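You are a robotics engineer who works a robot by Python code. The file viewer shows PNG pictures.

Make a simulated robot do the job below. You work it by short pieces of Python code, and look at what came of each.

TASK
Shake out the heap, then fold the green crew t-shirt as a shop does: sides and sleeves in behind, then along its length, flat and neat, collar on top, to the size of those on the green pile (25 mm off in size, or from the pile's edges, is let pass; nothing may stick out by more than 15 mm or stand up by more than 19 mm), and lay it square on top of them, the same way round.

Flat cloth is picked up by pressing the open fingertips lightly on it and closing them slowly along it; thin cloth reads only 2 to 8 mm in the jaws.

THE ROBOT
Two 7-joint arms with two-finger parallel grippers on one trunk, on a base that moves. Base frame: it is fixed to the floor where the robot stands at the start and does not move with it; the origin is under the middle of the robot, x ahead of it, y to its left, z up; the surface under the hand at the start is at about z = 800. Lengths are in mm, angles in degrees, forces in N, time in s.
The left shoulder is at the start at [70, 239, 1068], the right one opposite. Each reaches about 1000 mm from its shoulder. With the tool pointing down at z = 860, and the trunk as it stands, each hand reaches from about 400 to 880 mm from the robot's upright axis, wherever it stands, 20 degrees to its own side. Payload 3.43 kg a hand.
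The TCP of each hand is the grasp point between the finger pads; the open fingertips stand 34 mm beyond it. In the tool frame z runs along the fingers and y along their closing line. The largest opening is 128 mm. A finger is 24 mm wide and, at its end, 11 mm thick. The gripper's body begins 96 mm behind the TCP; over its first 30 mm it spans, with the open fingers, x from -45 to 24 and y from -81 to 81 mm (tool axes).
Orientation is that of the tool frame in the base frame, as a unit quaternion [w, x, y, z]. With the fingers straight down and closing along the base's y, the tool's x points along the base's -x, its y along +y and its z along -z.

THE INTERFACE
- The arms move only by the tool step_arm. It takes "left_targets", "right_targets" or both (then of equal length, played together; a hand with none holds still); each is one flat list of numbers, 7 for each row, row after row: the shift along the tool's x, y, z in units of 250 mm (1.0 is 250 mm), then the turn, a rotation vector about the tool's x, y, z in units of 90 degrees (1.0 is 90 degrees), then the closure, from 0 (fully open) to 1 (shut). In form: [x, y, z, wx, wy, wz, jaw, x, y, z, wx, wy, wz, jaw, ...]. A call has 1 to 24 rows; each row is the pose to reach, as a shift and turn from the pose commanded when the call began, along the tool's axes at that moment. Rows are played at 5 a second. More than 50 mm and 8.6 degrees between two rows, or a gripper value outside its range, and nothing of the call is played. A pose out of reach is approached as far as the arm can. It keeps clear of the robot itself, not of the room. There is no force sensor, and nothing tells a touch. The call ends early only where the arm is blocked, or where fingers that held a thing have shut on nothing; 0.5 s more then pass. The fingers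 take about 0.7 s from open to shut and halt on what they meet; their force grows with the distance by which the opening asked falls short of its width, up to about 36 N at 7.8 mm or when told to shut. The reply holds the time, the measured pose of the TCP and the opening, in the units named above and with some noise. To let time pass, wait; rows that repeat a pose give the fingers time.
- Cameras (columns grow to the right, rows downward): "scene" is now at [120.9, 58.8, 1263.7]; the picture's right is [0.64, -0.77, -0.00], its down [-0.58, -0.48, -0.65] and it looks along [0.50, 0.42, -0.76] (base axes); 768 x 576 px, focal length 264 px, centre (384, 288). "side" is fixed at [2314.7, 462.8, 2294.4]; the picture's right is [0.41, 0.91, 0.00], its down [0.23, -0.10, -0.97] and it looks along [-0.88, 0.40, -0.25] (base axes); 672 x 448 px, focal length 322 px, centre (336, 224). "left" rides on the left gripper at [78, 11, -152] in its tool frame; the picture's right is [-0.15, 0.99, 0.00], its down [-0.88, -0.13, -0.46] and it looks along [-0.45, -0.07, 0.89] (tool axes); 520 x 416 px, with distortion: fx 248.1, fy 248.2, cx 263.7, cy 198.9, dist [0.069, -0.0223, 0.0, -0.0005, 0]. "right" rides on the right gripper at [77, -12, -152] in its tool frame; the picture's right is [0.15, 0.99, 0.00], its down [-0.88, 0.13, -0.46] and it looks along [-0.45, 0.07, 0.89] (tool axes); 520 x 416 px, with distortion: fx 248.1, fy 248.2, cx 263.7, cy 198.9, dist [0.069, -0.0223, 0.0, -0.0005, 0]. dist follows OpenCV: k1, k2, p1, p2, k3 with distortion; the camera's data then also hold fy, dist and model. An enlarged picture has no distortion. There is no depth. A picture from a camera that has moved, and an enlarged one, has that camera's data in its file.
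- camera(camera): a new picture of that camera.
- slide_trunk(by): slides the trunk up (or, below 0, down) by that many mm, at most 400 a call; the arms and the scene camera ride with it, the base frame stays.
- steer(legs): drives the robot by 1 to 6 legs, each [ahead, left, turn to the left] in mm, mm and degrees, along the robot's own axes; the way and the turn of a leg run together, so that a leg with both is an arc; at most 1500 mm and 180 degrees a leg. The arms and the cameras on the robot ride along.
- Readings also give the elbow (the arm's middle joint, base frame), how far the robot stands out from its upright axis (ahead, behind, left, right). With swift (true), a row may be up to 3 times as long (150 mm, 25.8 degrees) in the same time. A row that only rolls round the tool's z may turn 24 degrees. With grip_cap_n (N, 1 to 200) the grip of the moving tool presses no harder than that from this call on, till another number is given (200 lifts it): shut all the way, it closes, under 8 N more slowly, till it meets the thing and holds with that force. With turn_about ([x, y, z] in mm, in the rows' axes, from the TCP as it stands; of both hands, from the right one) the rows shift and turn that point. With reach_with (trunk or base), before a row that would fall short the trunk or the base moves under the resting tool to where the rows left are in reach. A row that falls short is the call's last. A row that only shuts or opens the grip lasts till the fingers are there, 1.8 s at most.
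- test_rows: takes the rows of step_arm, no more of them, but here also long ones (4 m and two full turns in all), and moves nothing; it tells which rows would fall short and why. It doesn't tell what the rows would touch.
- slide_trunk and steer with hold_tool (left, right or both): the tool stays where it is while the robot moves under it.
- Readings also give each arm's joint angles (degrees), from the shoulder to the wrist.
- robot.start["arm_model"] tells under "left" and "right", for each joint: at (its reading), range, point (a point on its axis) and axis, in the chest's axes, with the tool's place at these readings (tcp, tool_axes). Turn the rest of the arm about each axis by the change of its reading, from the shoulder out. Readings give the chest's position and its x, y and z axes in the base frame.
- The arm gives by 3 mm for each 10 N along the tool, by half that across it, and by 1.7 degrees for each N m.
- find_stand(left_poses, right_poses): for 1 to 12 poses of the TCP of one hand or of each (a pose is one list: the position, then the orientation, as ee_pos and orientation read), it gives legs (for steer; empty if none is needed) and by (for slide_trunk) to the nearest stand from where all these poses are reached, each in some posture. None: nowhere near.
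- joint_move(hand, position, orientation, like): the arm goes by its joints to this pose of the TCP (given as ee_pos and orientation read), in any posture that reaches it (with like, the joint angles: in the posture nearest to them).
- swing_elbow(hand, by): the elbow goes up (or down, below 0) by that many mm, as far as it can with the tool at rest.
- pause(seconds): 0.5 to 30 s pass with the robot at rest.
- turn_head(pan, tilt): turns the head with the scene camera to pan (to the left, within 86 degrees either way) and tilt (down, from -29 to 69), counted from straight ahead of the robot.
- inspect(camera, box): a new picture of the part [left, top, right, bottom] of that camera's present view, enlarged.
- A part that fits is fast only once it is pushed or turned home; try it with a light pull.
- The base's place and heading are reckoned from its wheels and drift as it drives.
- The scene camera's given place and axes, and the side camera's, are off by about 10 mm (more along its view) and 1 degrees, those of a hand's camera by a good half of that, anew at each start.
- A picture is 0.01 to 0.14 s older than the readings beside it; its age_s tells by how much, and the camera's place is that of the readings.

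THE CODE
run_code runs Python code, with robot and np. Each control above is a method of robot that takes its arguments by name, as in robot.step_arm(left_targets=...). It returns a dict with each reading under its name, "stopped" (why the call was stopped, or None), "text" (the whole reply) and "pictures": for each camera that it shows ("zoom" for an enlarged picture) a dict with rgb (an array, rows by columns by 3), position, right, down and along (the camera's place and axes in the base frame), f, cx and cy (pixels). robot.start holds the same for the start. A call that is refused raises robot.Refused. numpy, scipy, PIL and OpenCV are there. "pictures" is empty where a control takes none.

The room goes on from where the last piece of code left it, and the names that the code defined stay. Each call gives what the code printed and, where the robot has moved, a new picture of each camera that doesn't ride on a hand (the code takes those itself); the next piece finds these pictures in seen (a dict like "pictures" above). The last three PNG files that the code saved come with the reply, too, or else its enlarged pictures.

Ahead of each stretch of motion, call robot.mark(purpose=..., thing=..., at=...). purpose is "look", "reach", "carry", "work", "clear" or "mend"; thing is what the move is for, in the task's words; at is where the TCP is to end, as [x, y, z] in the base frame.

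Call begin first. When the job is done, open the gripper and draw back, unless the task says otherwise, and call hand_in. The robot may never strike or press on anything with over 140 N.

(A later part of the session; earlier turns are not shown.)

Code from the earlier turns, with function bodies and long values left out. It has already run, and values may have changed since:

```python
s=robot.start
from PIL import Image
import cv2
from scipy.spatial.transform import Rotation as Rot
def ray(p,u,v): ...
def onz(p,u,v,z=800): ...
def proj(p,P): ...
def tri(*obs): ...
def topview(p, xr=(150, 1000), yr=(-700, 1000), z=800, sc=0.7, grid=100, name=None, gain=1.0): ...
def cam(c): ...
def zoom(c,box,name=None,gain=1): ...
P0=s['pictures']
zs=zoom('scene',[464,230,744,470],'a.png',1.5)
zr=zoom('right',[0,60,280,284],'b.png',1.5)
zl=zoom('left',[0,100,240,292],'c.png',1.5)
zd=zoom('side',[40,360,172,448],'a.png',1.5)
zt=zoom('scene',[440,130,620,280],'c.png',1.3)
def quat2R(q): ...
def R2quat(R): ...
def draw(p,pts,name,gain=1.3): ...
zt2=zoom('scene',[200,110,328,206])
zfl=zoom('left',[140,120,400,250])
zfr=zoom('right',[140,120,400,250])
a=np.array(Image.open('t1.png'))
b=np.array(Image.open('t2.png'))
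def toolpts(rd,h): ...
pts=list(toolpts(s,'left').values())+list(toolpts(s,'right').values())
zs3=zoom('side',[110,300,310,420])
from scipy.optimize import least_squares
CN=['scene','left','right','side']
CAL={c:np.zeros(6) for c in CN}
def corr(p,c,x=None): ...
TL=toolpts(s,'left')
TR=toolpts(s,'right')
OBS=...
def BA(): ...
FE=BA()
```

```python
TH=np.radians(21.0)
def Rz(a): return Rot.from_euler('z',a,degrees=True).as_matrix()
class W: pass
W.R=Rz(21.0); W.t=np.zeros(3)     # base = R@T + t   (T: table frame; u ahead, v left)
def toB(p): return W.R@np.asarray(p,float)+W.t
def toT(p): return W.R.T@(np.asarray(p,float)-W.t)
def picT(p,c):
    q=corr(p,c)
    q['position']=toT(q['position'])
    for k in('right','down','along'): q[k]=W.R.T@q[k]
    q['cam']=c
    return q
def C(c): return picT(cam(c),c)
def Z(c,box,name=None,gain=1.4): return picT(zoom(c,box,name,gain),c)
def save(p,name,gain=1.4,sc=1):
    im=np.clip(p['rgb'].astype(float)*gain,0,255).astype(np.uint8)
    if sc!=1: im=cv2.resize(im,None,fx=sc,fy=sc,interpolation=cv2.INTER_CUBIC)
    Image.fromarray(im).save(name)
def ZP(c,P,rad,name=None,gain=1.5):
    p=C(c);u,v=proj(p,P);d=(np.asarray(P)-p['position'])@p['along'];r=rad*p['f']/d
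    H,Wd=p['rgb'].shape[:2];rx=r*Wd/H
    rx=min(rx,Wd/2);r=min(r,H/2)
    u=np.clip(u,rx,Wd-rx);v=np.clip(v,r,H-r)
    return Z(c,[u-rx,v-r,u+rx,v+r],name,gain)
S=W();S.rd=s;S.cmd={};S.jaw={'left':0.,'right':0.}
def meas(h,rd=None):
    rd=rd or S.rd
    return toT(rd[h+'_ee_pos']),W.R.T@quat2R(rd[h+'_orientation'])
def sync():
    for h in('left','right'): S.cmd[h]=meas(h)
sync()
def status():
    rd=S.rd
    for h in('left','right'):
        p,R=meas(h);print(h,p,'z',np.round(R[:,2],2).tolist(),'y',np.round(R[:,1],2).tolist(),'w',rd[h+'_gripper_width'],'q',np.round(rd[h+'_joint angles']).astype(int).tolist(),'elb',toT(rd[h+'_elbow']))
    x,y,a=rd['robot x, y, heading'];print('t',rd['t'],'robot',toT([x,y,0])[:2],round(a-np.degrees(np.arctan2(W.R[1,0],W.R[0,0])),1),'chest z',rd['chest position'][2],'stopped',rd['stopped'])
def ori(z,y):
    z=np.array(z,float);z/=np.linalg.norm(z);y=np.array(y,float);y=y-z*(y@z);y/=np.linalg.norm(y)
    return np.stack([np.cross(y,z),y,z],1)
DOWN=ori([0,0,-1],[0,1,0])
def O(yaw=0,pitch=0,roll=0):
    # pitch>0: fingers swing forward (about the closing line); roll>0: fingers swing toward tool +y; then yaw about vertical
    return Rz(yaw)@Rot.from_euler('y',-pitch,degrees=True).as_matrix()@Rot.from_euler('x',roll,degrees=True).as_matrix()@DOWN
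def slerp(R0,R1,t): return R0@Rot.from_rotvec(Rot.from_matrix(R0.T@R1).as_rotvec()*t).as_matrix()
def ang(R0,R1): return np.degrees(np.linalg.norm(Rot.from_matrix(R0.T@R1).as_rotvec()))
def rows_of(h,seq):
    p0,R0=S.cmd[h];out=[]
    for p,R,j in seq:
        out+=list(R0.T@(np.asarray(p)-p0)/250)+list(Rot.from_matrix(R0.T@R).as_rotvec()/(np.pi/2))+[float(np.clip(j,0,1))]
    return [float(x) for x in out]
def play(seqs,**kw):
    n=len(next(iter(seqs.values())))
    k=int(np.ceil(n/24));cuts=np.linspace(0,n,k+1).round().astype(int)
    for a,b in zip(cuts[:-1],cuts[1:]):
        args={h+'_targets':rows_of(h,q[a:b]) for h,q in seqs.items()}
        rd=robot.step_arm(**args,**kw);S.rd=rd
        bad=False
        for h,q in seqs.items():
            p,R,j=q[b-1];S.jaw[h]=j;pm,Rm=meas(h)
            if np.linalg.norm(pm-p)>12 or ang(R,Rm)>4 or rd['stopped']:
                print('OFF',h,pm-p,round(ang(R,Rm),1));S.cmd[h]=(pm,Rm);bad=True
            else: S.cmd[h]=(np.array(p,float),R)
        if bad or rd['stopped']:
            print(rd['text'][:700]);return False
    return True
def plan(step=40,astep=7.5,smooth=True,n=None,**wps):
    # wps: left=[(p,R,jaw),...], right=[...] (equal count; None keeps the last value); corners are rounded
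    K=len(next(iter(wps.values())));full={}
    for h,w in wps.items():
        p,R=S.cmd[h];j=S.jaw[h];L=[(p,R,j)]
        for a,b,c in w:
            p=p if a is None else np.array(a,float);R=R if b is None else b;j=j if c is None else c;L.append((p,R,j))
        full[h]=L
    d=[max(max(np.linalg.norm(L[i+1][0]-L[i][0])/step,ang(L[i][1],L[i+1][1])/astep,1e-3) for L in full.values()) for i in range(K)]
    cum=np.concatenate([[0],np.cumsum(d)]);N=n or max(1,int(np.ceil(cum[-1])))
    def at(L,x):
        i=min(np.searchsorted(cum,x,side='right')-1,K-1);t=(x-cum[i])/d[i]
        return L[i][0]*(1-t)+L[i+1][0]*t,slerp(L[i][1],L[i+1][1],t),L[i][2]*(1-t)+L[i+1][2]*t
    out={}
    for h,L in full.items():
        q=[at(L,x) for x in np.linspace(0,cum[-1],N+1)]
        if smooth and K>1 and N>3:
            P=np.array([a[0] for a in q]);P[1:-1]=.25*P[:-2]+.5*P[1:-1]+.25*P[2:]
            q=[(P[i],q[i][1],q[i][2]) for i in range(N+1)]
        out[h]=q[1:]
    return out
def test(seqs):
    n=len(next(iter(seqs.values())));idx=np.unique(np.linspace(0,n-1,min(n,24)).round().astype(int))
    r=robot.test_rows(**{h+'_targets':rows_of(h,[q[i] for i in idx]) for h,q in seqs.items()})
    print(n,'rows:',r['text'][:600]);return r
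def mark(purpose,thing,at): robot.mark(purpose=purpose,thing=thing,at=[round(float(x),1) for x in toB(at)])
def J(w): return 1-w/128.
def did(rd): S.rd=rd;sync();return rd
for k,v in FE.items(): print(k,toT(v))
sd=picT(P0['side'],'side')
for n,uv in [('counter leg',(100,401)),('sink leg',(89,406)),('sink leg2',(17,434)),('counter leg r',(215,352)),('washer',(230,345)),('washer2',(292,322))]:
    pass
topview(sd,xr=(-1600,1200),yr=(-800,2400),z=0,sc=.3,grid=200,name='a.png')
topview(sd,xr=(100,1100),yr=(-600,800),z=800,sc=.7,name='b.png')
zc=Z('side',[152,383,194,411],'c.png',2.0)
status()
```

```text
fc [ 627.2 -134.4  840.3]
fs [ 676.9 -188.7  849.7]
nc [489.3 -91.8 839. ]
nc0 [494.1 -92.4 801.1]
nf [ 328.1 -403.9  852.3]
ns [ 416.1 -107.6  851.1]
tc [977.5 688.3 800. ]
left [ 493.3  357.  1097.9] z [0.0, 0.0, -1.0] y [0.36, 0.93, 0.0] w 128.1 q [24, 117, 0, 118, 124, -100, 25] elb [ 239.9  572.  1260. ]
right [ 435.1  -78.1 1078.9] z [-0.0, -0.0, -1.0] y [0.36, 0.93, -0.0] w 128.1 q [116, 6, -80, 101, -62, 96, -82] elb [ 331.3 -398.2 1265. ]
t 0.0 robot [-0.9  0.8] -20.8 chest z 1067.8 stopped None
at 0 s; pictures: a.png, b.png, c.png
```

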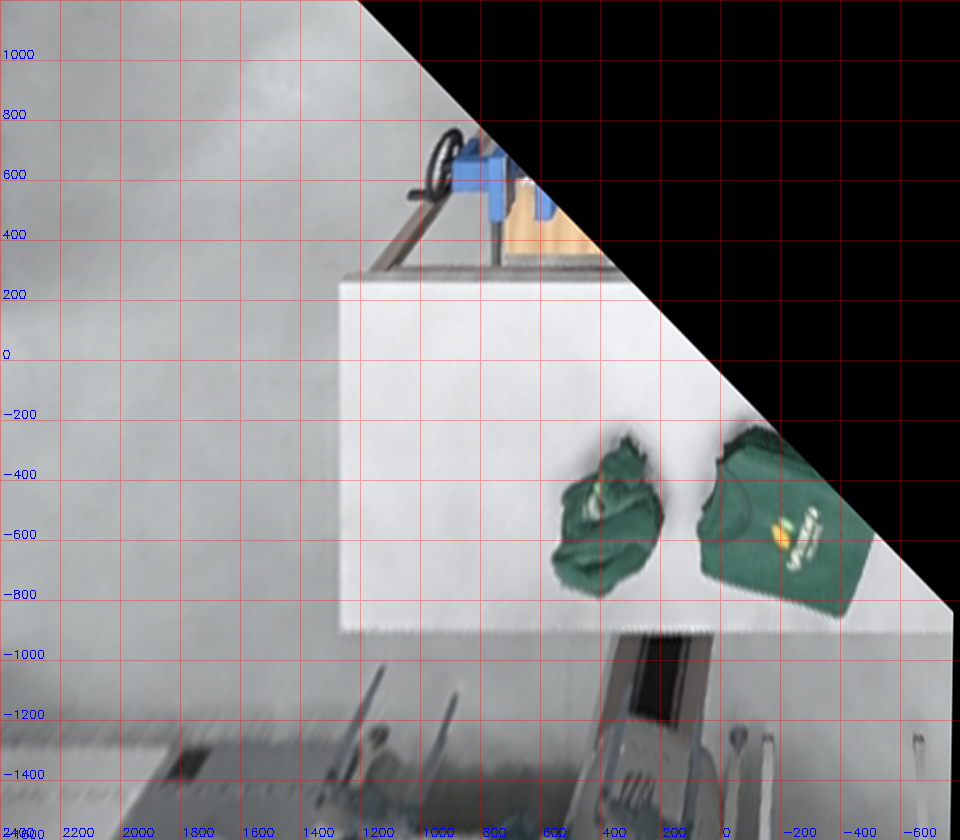

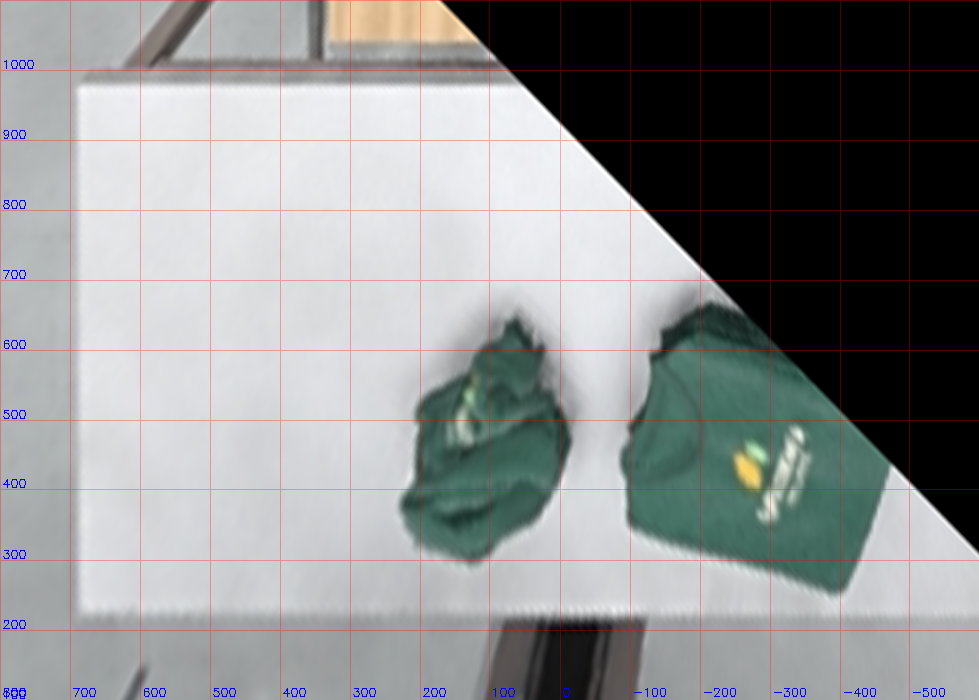

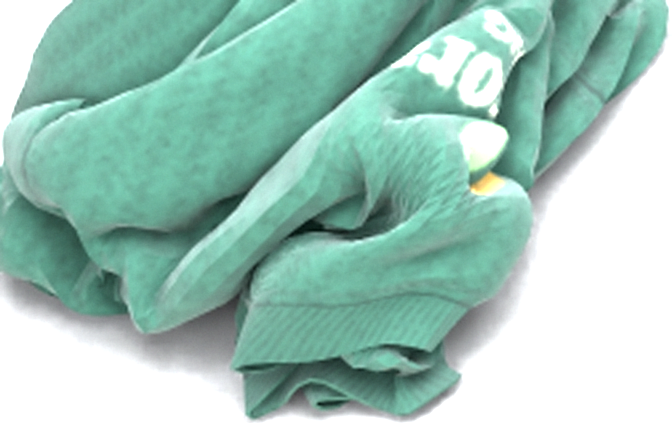

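```python
def robotT():
    x,y,a=S.rd['robot x, y, heading'];p=toT([x,y,0]);return p[0],p[1],a-np.degrees(np.arctan2(W.R[1,0],W.R[0,0]))
def leg_to(u,v,hd):
    x,y,a=robotT();th=hd-a;d=Rz(-a-th/2)@np.array([u-x,v-y,0]);k=np.sinc(np.radians(th)/2/np.pi)
    return [float(d[0]/k),float(d[1]/k),float(th)]
mark('reach','green crew t-shirt (heap)',[625,75,830])
lg=leg_to(-30,290,0);print(lg)
did(robot.steer(legs=[lg]));status()
did(robot.slide_trunk(by=300))
did(robot.turn_head(pan=-5,tilt=52));status()
sc=C('scene');topview(sc,xr=(100,1100),yr=(-700,800),sc=.7,name='a.png')
save(C('right'),'b.png',1.3,1.5)
```

```text
[-81.2957271497203, 280.76383439354106, 20.8]
left [ 304.7  794.8 1097.7] z [-0.0, -0.0, -1.0] y [0.0, 1.0, -0.0] w 128.1 q [24, 117, 0, 118, 124, -100, 25] elb [  -8.2  905.1 1260. ]
right [ 405.1  367.4 1079. ] z [-0.0, -0.0, -1.0] y [0.0, 1.0, -0.0] w 128.1 q [116, 6, -80, 101, -62, 96, -82] elb [ 422.1   30.8 1265. ]
t 2.5 robot [-28.8 281.4] 0.0 chest z 1067.8 stopped None
left [ 305.7  793.8 1397.9] z [-0.0, -0.0, -1.0] y [0.0, 1.0, -0.0] w 128.1 q [24, 117, 0, 118, 125, -100, 25] elb [  -7.6  903.8 1560. ]
right [ 405.5  366.8 1379. ] z [-0.0, -0.0, -1.0] y [0.0, 1.0, -0.0] w 128.1 q [117, 6, -80, 101, -62, 96, -81] elb [ 422.1   30.8 1565. ]
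t 8.2 robot [-28.8 281.4] 0.0 chest z 1367.4 stopped None
at 8 s; pictures: scene, side, a.png, b.png
```

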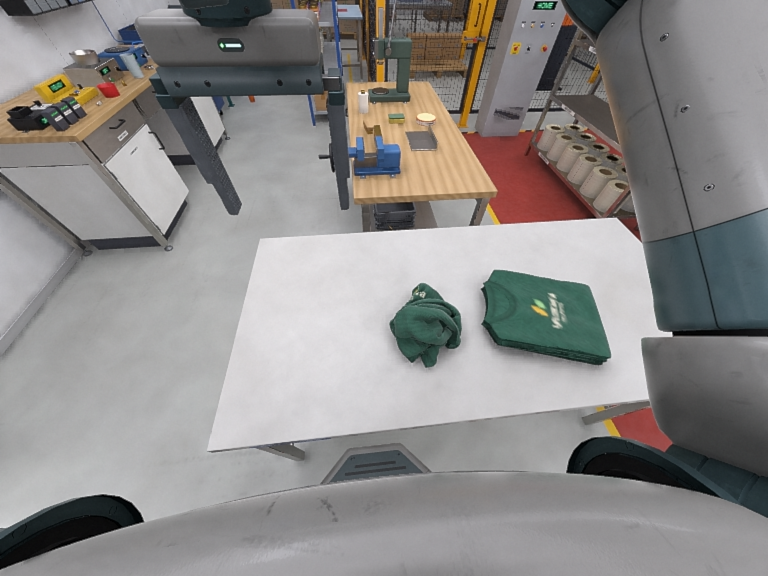

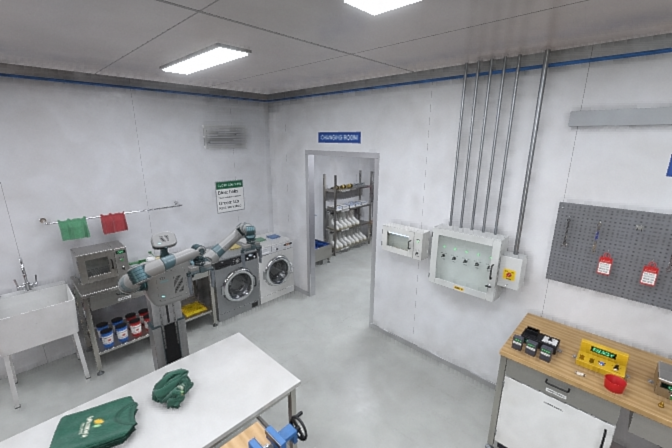

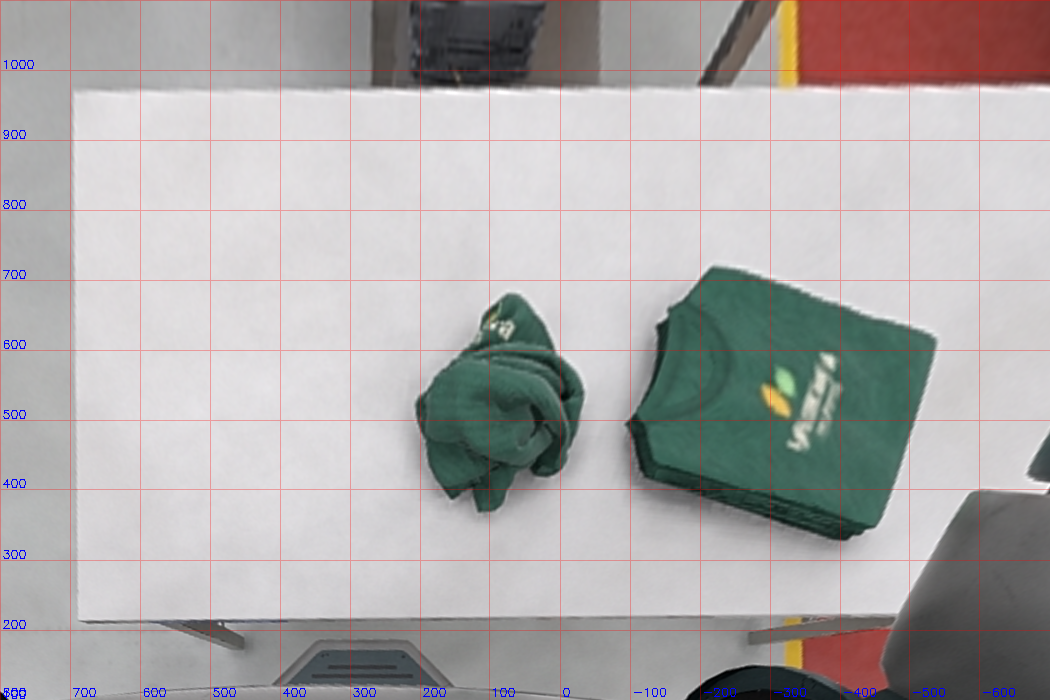

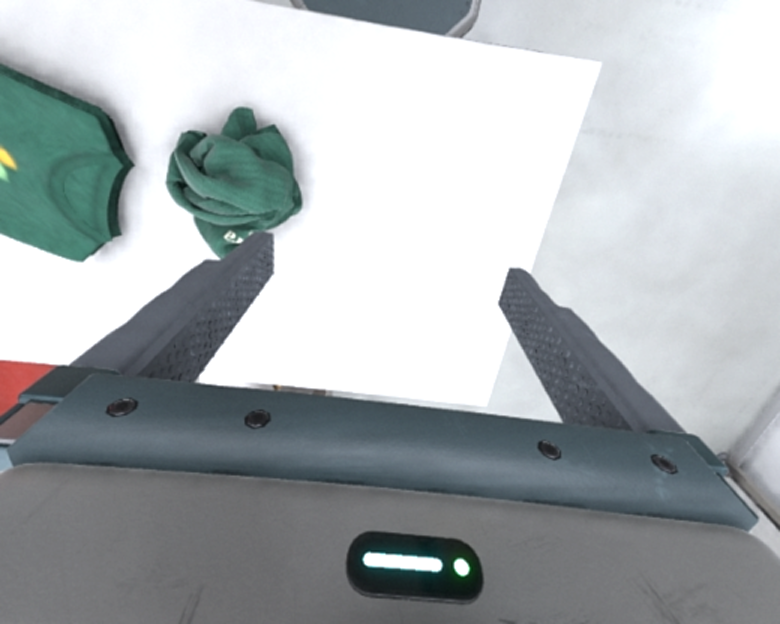

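```python
AM=s['arm_model']
def fk(h,q):
    m=AM[h];R=np.eye(3);t=np.zeros(3);pts=[]
    for i in range(7):
        a=np.array(m['axis'][i]);a=a/np.linalg.norm(a);p=np.array(m['point'][i]);pts.append(R@p+t)
        Ri=Rot.from_rotvec(a*np.radians(q[i]-m['at'][i])).as_matrix()
        t=t+R@(p-Ri@p);R=R@Ri
    return R@np.array(m['tcp'])+t,R@np.array(m['tool_axes']).T,pts
for h in ('left','right'):
    p,R,pts=fk(h,S.rd[h+'_joint angles']);print(p,np.linalg.norm(pts[3]-pts[1]),np.linalg.norm(pts[5]-pts[3]),np.linalg.norm(p-pts[5]))
mark('reach','green crew t-shirt (collar)',[630,70,836])
q=plan(right=[([690,75,985],O(yaw=20,pitch=-8),J(100))]);test(q)
play(q);status()
pr=C('right');save(pr,'a.png',1.4,1.5)
zr1=ZP('right',[625,75,820],90,'b.png',2.0)
```

```text
[326.3 504.9  34.2] 429.59642679042116 338.18772274085916 236.00516941889268
[427.6  78.2  14.5] 429.64164203098954 338.1796820163036 236.00207627749876
15 rows: every row is in reach
left [ 305.6  794.1 1398.1] z [-0.0, -0.0, -1.0] y [0.0, 1.0, -0.0] w 128.1 q [25, 117, 0, 118, 124, -100, 25] elb [  -9.1  905.4 1559. ]
right [690.2  73.5 986.3] z [-0.13, -0.05, -0.99] y [-0.34, 0.94, -0.0] w 100.3 q [81, 23, -97, 61, -90, 84, -162] elb [ 441.1  -95.4 1301. ]
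t 12.5 robot [-28.8 281.4] 0.0 chest z 1367.6 stopped None
at 13 s; pictures: scene, side, a.png, b.png
```

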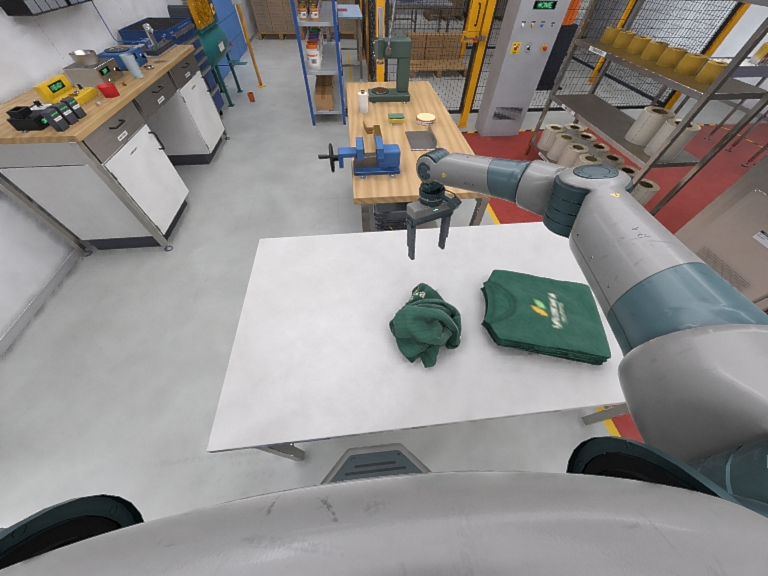

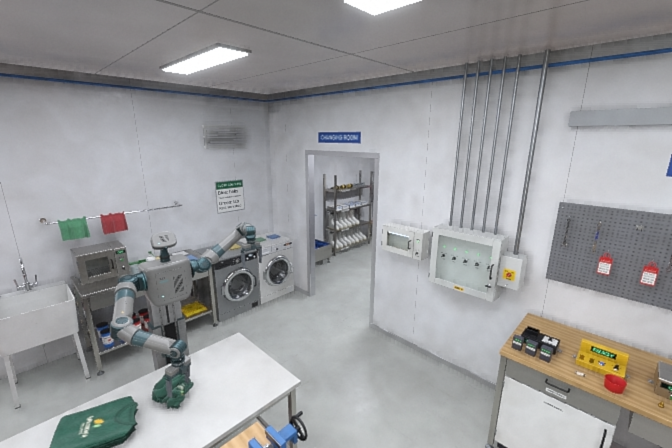

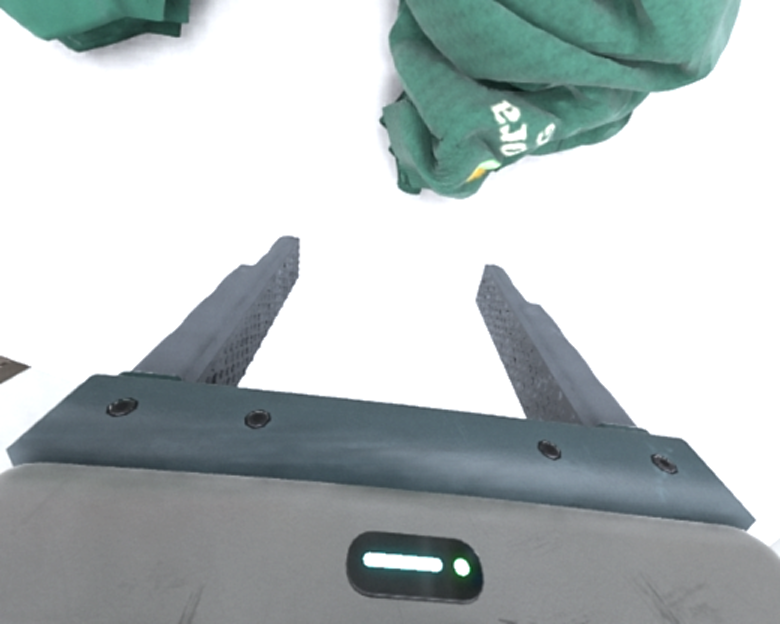

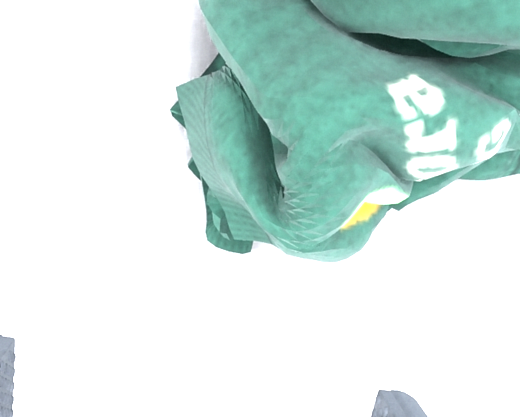

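```python
for a,b in [((238,368),(177,88)),((247,417),(171,110)),((408,415),(208,238)),((460,375),(250,252)),((487,182),(360,215)),((440,350),(270,242))]:
    print(tri((zc,*a),(zr1,*b)))
topview(zr1,xr=(520,720),yr=(-40,180),z=820,sc=3.5,grid=20,name='a.png',gain=1.8)
print(proj(zr1,[610,40,820]))
```

```text
(array([601.4,  21.3, 817.6]), [0.7, 0.7])
(array([608.2,  21. , 801.6]), [1.7, 1.7])
(array([647.6,  60.8, 801.7]), [1.4, 1.4])
(array([643.9,  80.4, 802.8]), [1.6, 1.6])
(array([610.4, 107.6, 846.2]), [1.3, 1.3])
(array([635.2,  81.6, 809.7]), [5.5, 5.5])
[206.2 129.8]
at 13 s; pictures: a.png
```

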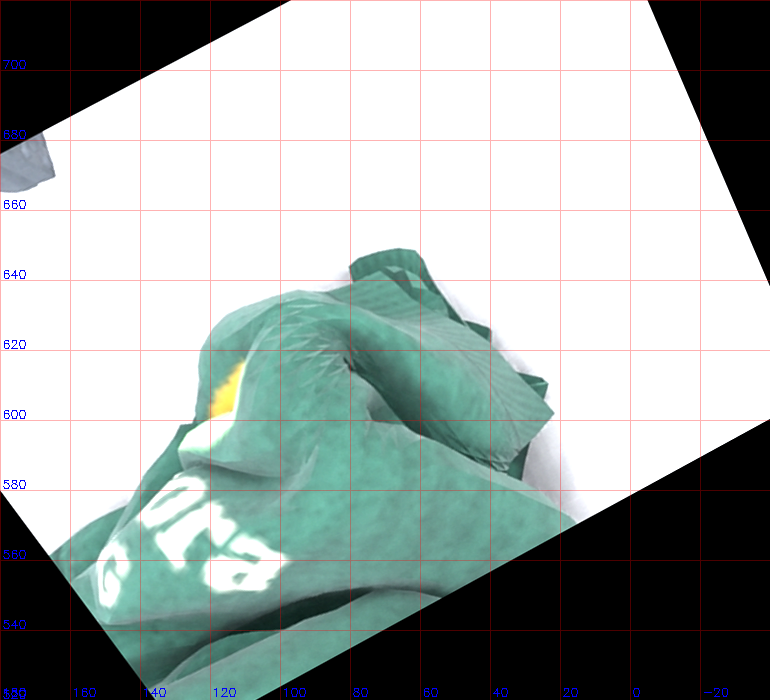

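```python
Rg=O(yaw=-41)
mark('reach','green crew t-shirt (collar)',[620,52,837])
q=plan(step=30,right=[([624,54,900],Rg,J(104)),([620,52,837],None,None)]);test(q)
ok=play(q);status()
save(C('right'),'a.png',1.4,1.5)
if ok:
    p,R=S.cmd['right']
    play({'right':[(p,R,J(w)) for w in (80,55,30,10,0,0)]});status()
    save(C('right'),'b.png',1.4,1.5)
    q=plan(right=[([600,90,1000],None,None),([580,240,1570],O(yaw=-20,pitch=25),None)]);test(q)
```

```text
11 rows: every row is in reach
left [ 305.6  794.  1398.1] z [-0.0, -0.0, -1.0] y [0.0, 1.0, -0.0] w 128.1 q [25, 117, 0, 117, 124, -100, 24] elb [  -8.2  905.1 1559. ]
right [620.2  50.5 838.7] z [-0.0, -0.0, -1.0] y [0.66, 0.75, -0.0] w 103.4 q [69, 32, -100, 76, -104, 65, -90] elb [ 393.5 -155.3 1225. ]
t 15.4 robot [-28.8 281.4] 0.0 chest z 1367.5 stopped None
left [ 305.7  794.1 1398. ] z [-0.0, -0.0, -1.0] y [0.0, 1.0, -0.0] w 128.1 q [24, 117, 0, 117, 124, -100, 24] elb [  -8.2  905.1 1559. ]
right [619.6  50.6 839.5] z [0.0, -0.0, -1.0] y [0.66, 0.76, -0.0] w 7.6 q [69, 32, -100, 76, -104, 65, -90] elb [ 393.1 -156.3 1225. ]
t 22.9 robot [-28.8 281.4] 0.0 chest z 1367.4 stopped None
19 rows: every row is in reach
at 23 s; pictures: scene, side, a.png, b.png
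```

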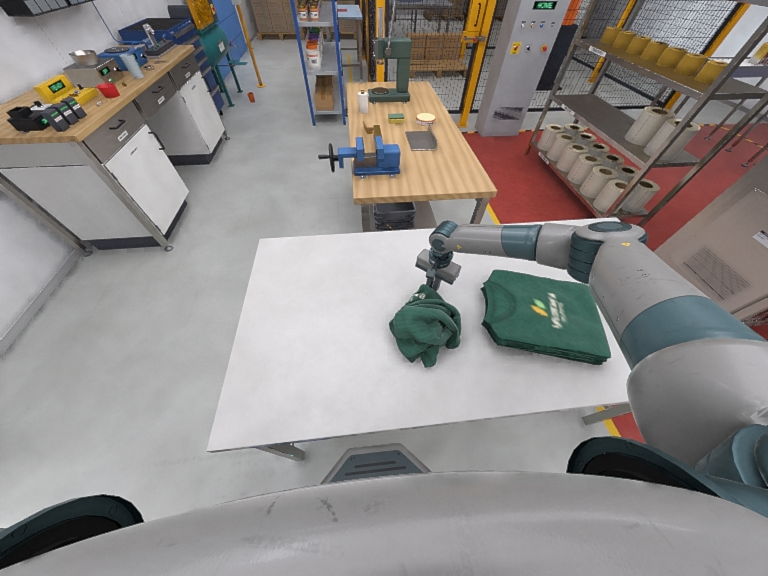

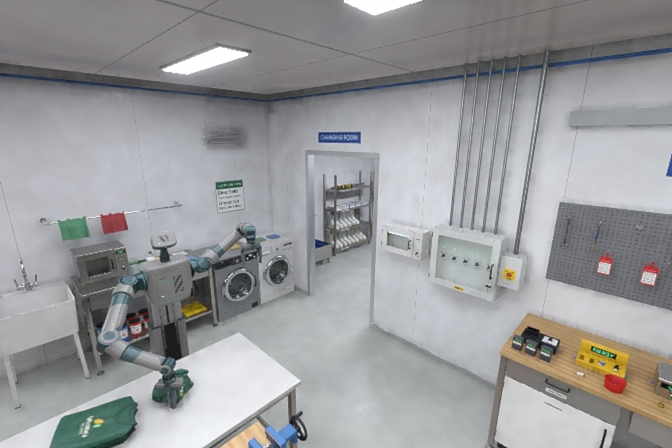

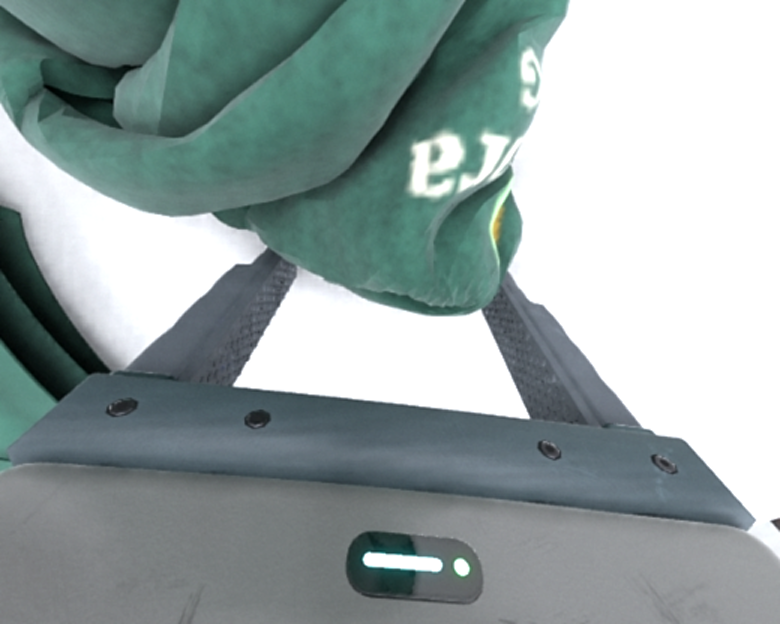

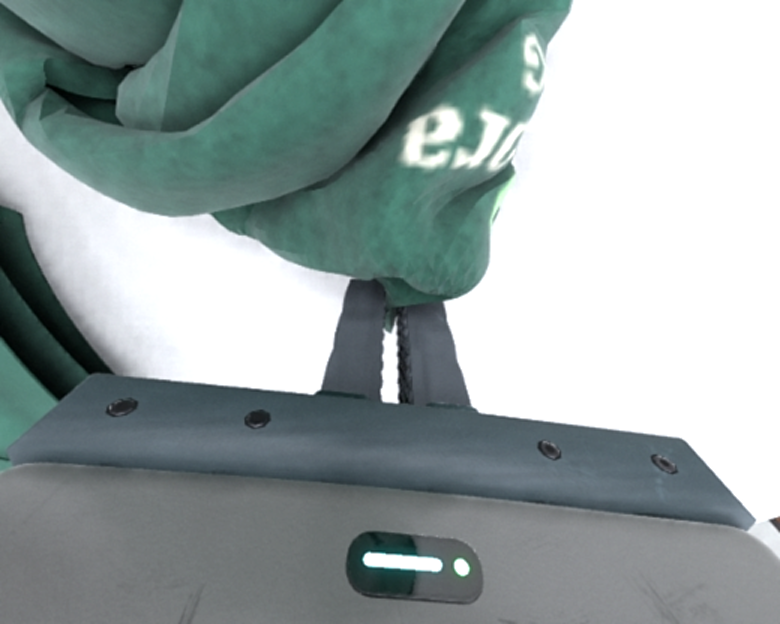

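```python
mark('work','green crew t-shirt (lift and shake out)',[580,240,1570])
play(q);status()
def views(P,rad=450,g=1.6):
    a=ZP('scene',P,rad,'a.png',g);b=ZP('side',P,rad,'b.png',g);return a,b
a,b=views([580,240,1200])
```

```text
left [ 305.9  793.8 1398.1] z [-0.0, -0.0, -1.0] y [0.0, 1.0, -0.0] w 128.1 q [24, 117, 0, 118, 124, -100, 25] elb [  -8.2  905.1 1560. ]
right [ 578.7  239.  1571.2] z [0.4, -0.15, -0.9] y [0.34, 0.94, 0.0] w 7.2 q [137, 12, -95, 76, -72, 102, -99] elb [ 333.9  -14.6 1676. ]
t 28.3 robot [-28.8 281.4] 0.0 chest z 1367.6 stopped None
at 29 s; pictures: scene, side, a.png, b.png
```

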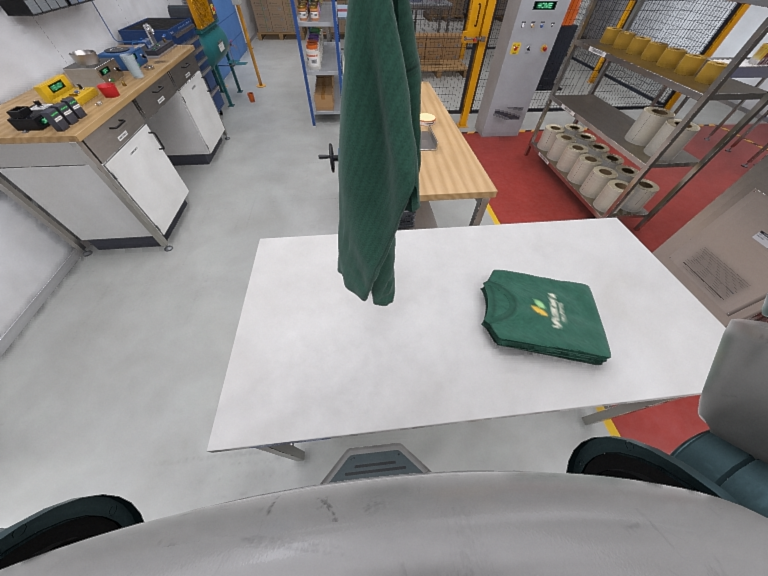

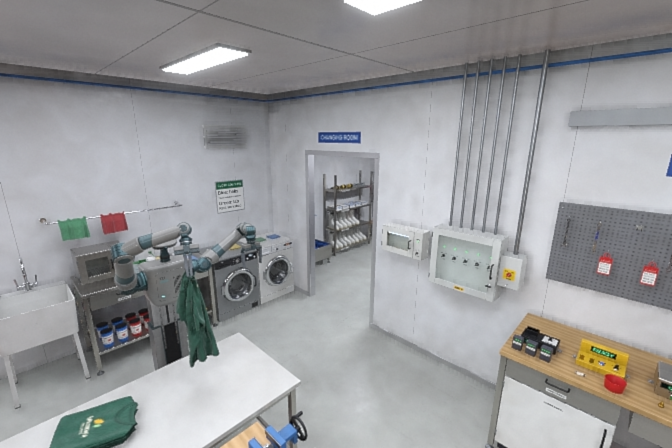

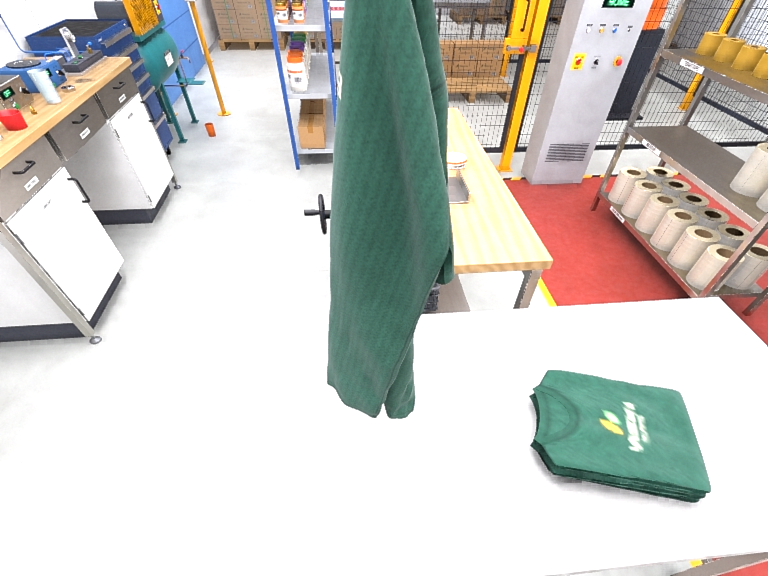

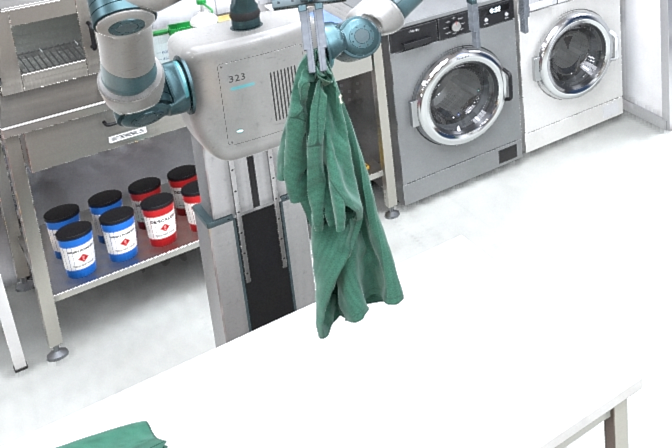

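```python
b=ZP('side',[580,240,1340],230,'b.png',2.0)
a=Z('scene',[260,0,500,180],'a.png',2.4)
save(C('right'),'c.png',2,1.5)
```

```text
at 31 s; pictures: b.png, a.png, c.png
```

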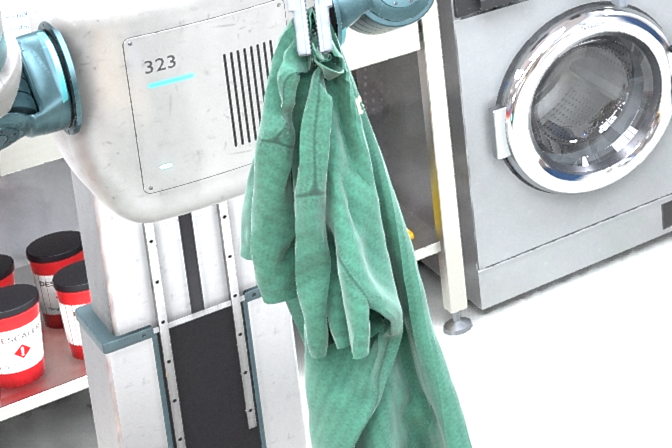

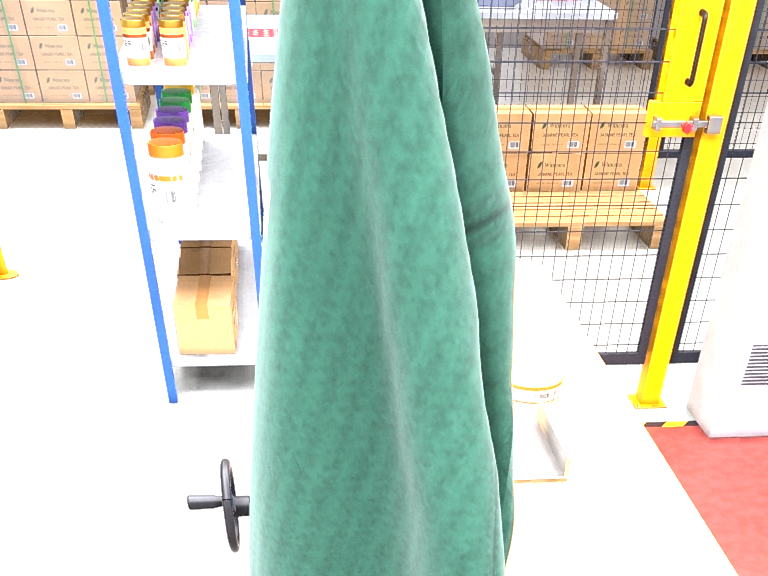

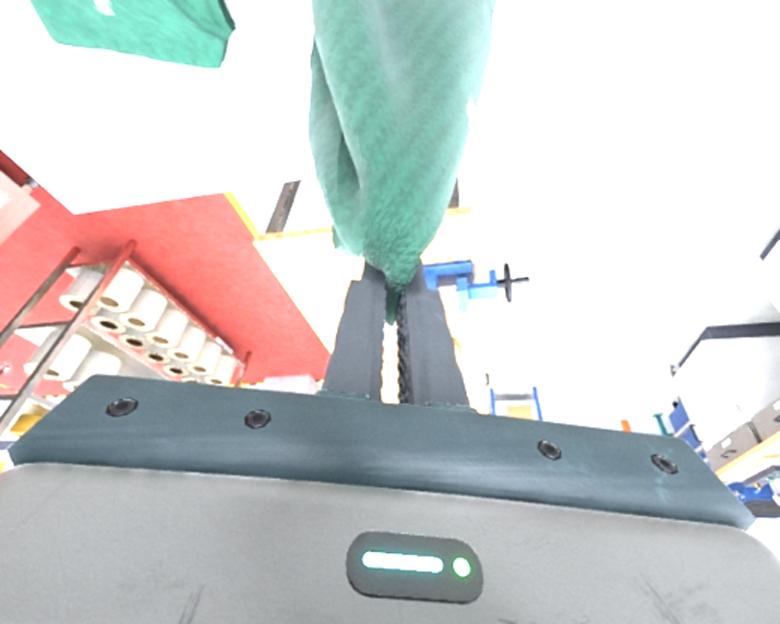

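```python
b2=ZP('side',[580,240,1410],110,'b.png',2.2)
print(tri((b,277,140),(a,495,217)))
def HZ(dirdeg,down=0):
    # hand pointing horizontally along dirdeg (dipped by down), camera on top
    d=np.radians(dirdeg);e=np.radians(down)
    z=np.array([np.cos(d)*np.cos(e),np.sin(d)*np.cos(e),-np.sin(e)]);y=np.array([np.sin(d),-np.cos(d),0])
    return ori(z,y)
print(HZ(0))
p,R=S.cmd['right']
def roll(R,a): return R@Rz(a)
q=plan(astep=8.2,right=[([630,185,1572],roll(R,80),None),([680,130,1575],roll(R,160),None)],
       left=[([480,600,1390],slerp(DOWN,HZ(-60,10),.5),J(95)),([560,340,1400],HZ(-60,10),J(60))]);r=test(q)
```

```text
(array([ 566.4,  190.9, 1450.1]), [5.4, 5.4])
[[ 0.  0.  1.]
 [ 0. -1.  0.]
 [ 1.  0. -0.]]
20 rows: every row is in reach
at 31 s; pictures: scene, side, b.png
```

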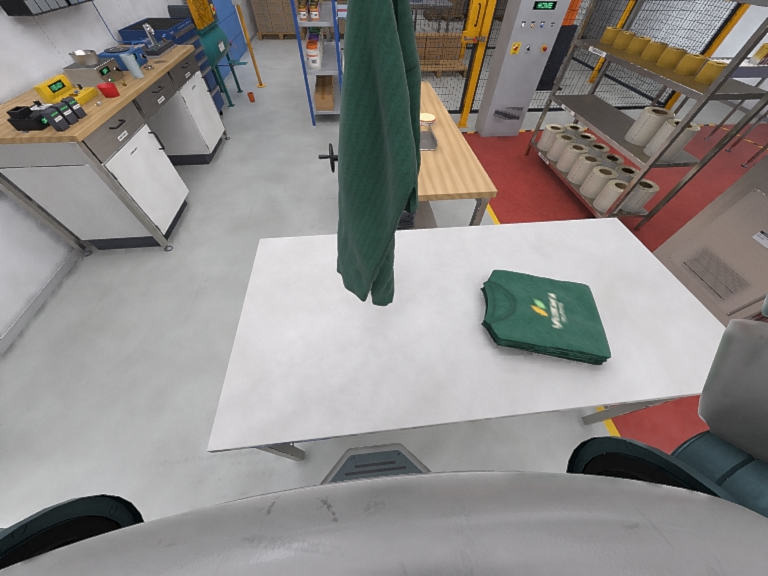

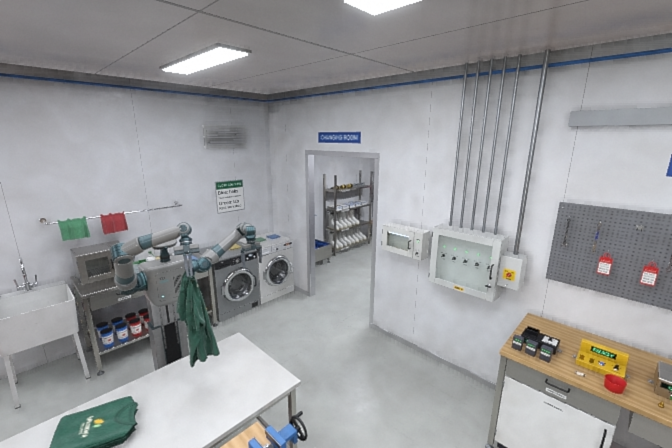

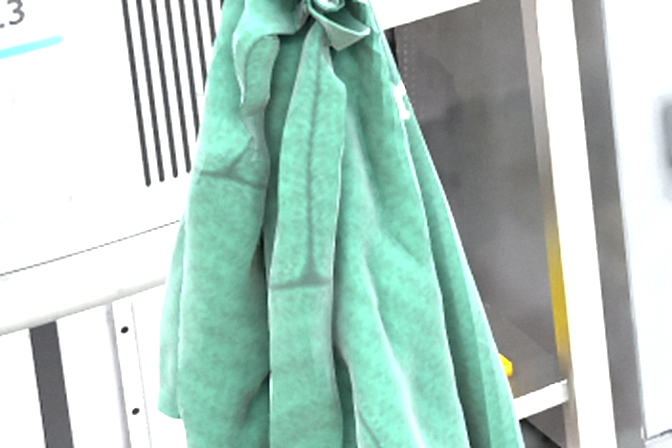

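```python
q=plan(astep=8.2,right=[([630,185,1572],roll(R,75),None),([680,130,1575],roll(R,150),None)],
       left=[([480,600,1410],slerp(DOWN,HZ(-60,10),.5),J(95)),([590,310,1450],HZ(-60,10),J(60))]);r=test(q)
mark('reach','green crew t-shirt (shoulder)',[665,170,1445])
play(q);status()
robot.pause(seconds=1.0)
pl=C('left');save(pl,'c.png',1.8,1.5)
a=ZP('scene',[690,130,1380],190,'a.png',2.2);b=ZP('side',[690,130,1400],190,'b.png',2.0)
```

```text
19 rows: every row is in reach
left [ 588.9  308.8 1451. ] z [0.49, -0.85, -0.17] y [-0.87, -0.5, -0.0] w 60.0 q [-48, 138, 56, 120, 151, 9, 145] elb [ 302.   792.4 1579. ]
right [ 678.4  128.1 1576.4] z [0.4, -0.14, -0.91] y [0.13, -0.97, 0.21] w 6.8 q [139, 15, -113, 61, -68, 94, 28] elb [ 328.8  -36.3 1676. ]
t 36.0 robot [-28.8 281.4] 0.0 chest z 1367.3 stopped None
at 38 s; pictures: scene, side, c.png, a.png, b.png
```

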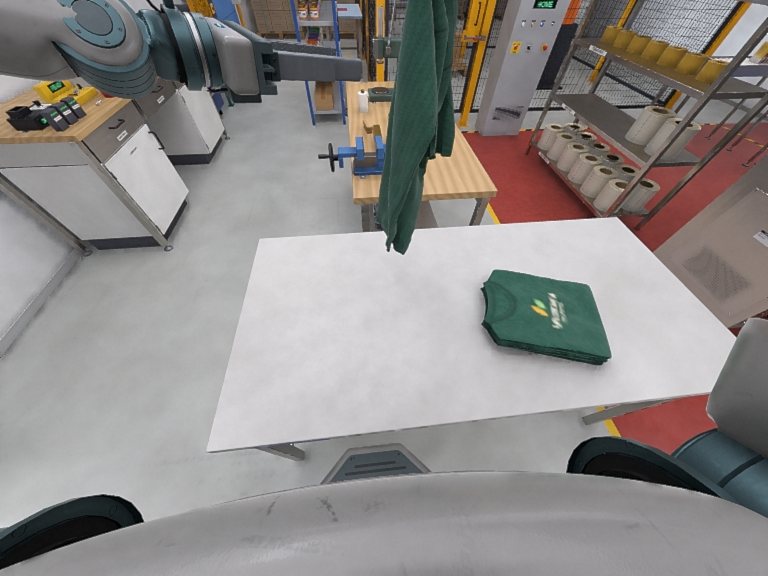

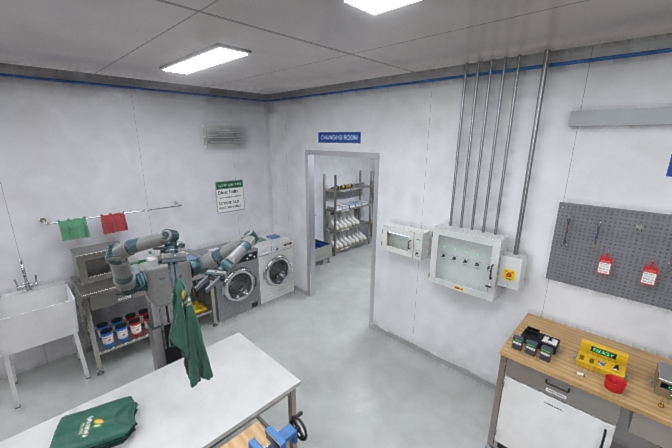

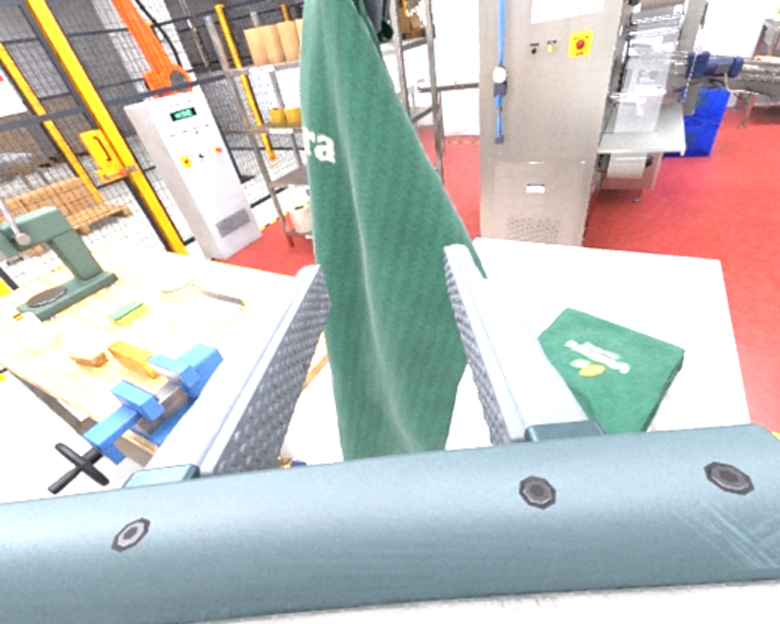

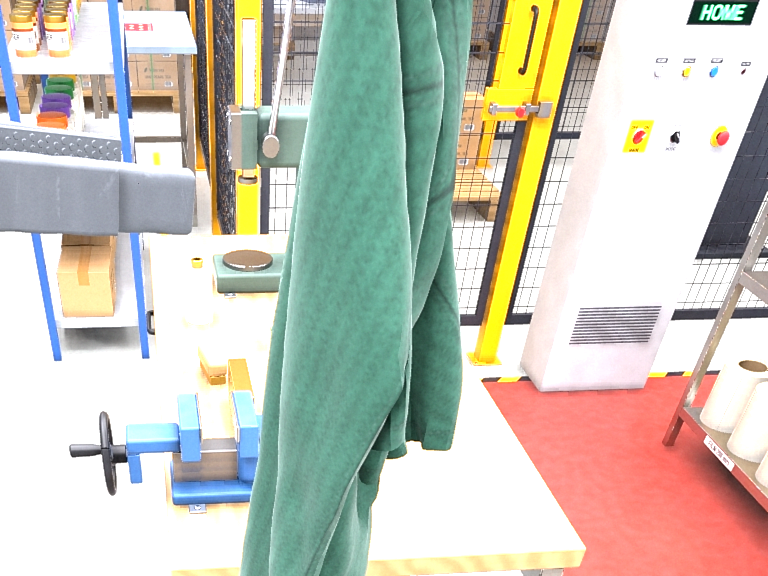

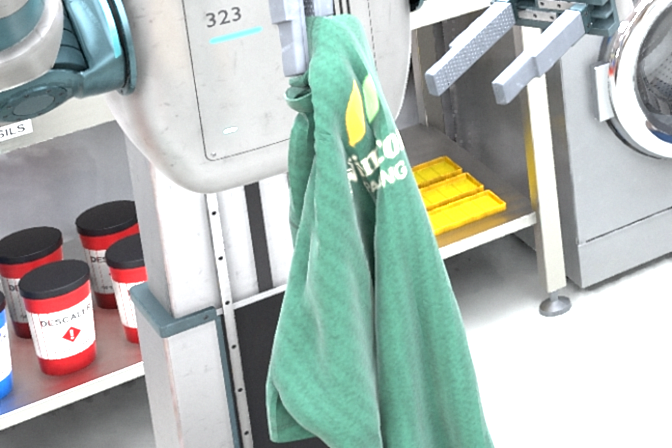

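```python
p,R=S.cmd['right']
q=plan(astep=14,right=[(p,roll(R,110),None)]);test(q)
mark('work','green crew t-shirt (turn shoulder to left hand)',p)
play(q);status()
pl=C('left');save(pl,'c.png',1.8,1.5)
a=ZP('scene',[690,130,1380],190,'a.png',2.2);b=ZP('side',[690,130,1400],190,'b.png',2.0)
```

```text
8 rows: every row is in reach
left [ 588.9  308.6 1451.1] z [0.49, -0.85, -0.17] y [-0.87, -0.5, -0.0] w 60.0 q [-48, 138, 56, 120, 151, 9, 145] elb [ 302.   792.4 1579. ]
right [ 678.2  129.1 1576.7] z [0.4, -0.15, -0.91] y [-0.9, 0.13, -0.42] w 6.5 q [143, 12, -125, 61, -58, 88, 136] elb [ 308.4  -19.8 1698. ]
t 41.3 robot [-28.8 281.4] 0.0 chest z 1367.6 stopped None
at 42 s; pictures: scene, side, c.png, a.png, b.png
```

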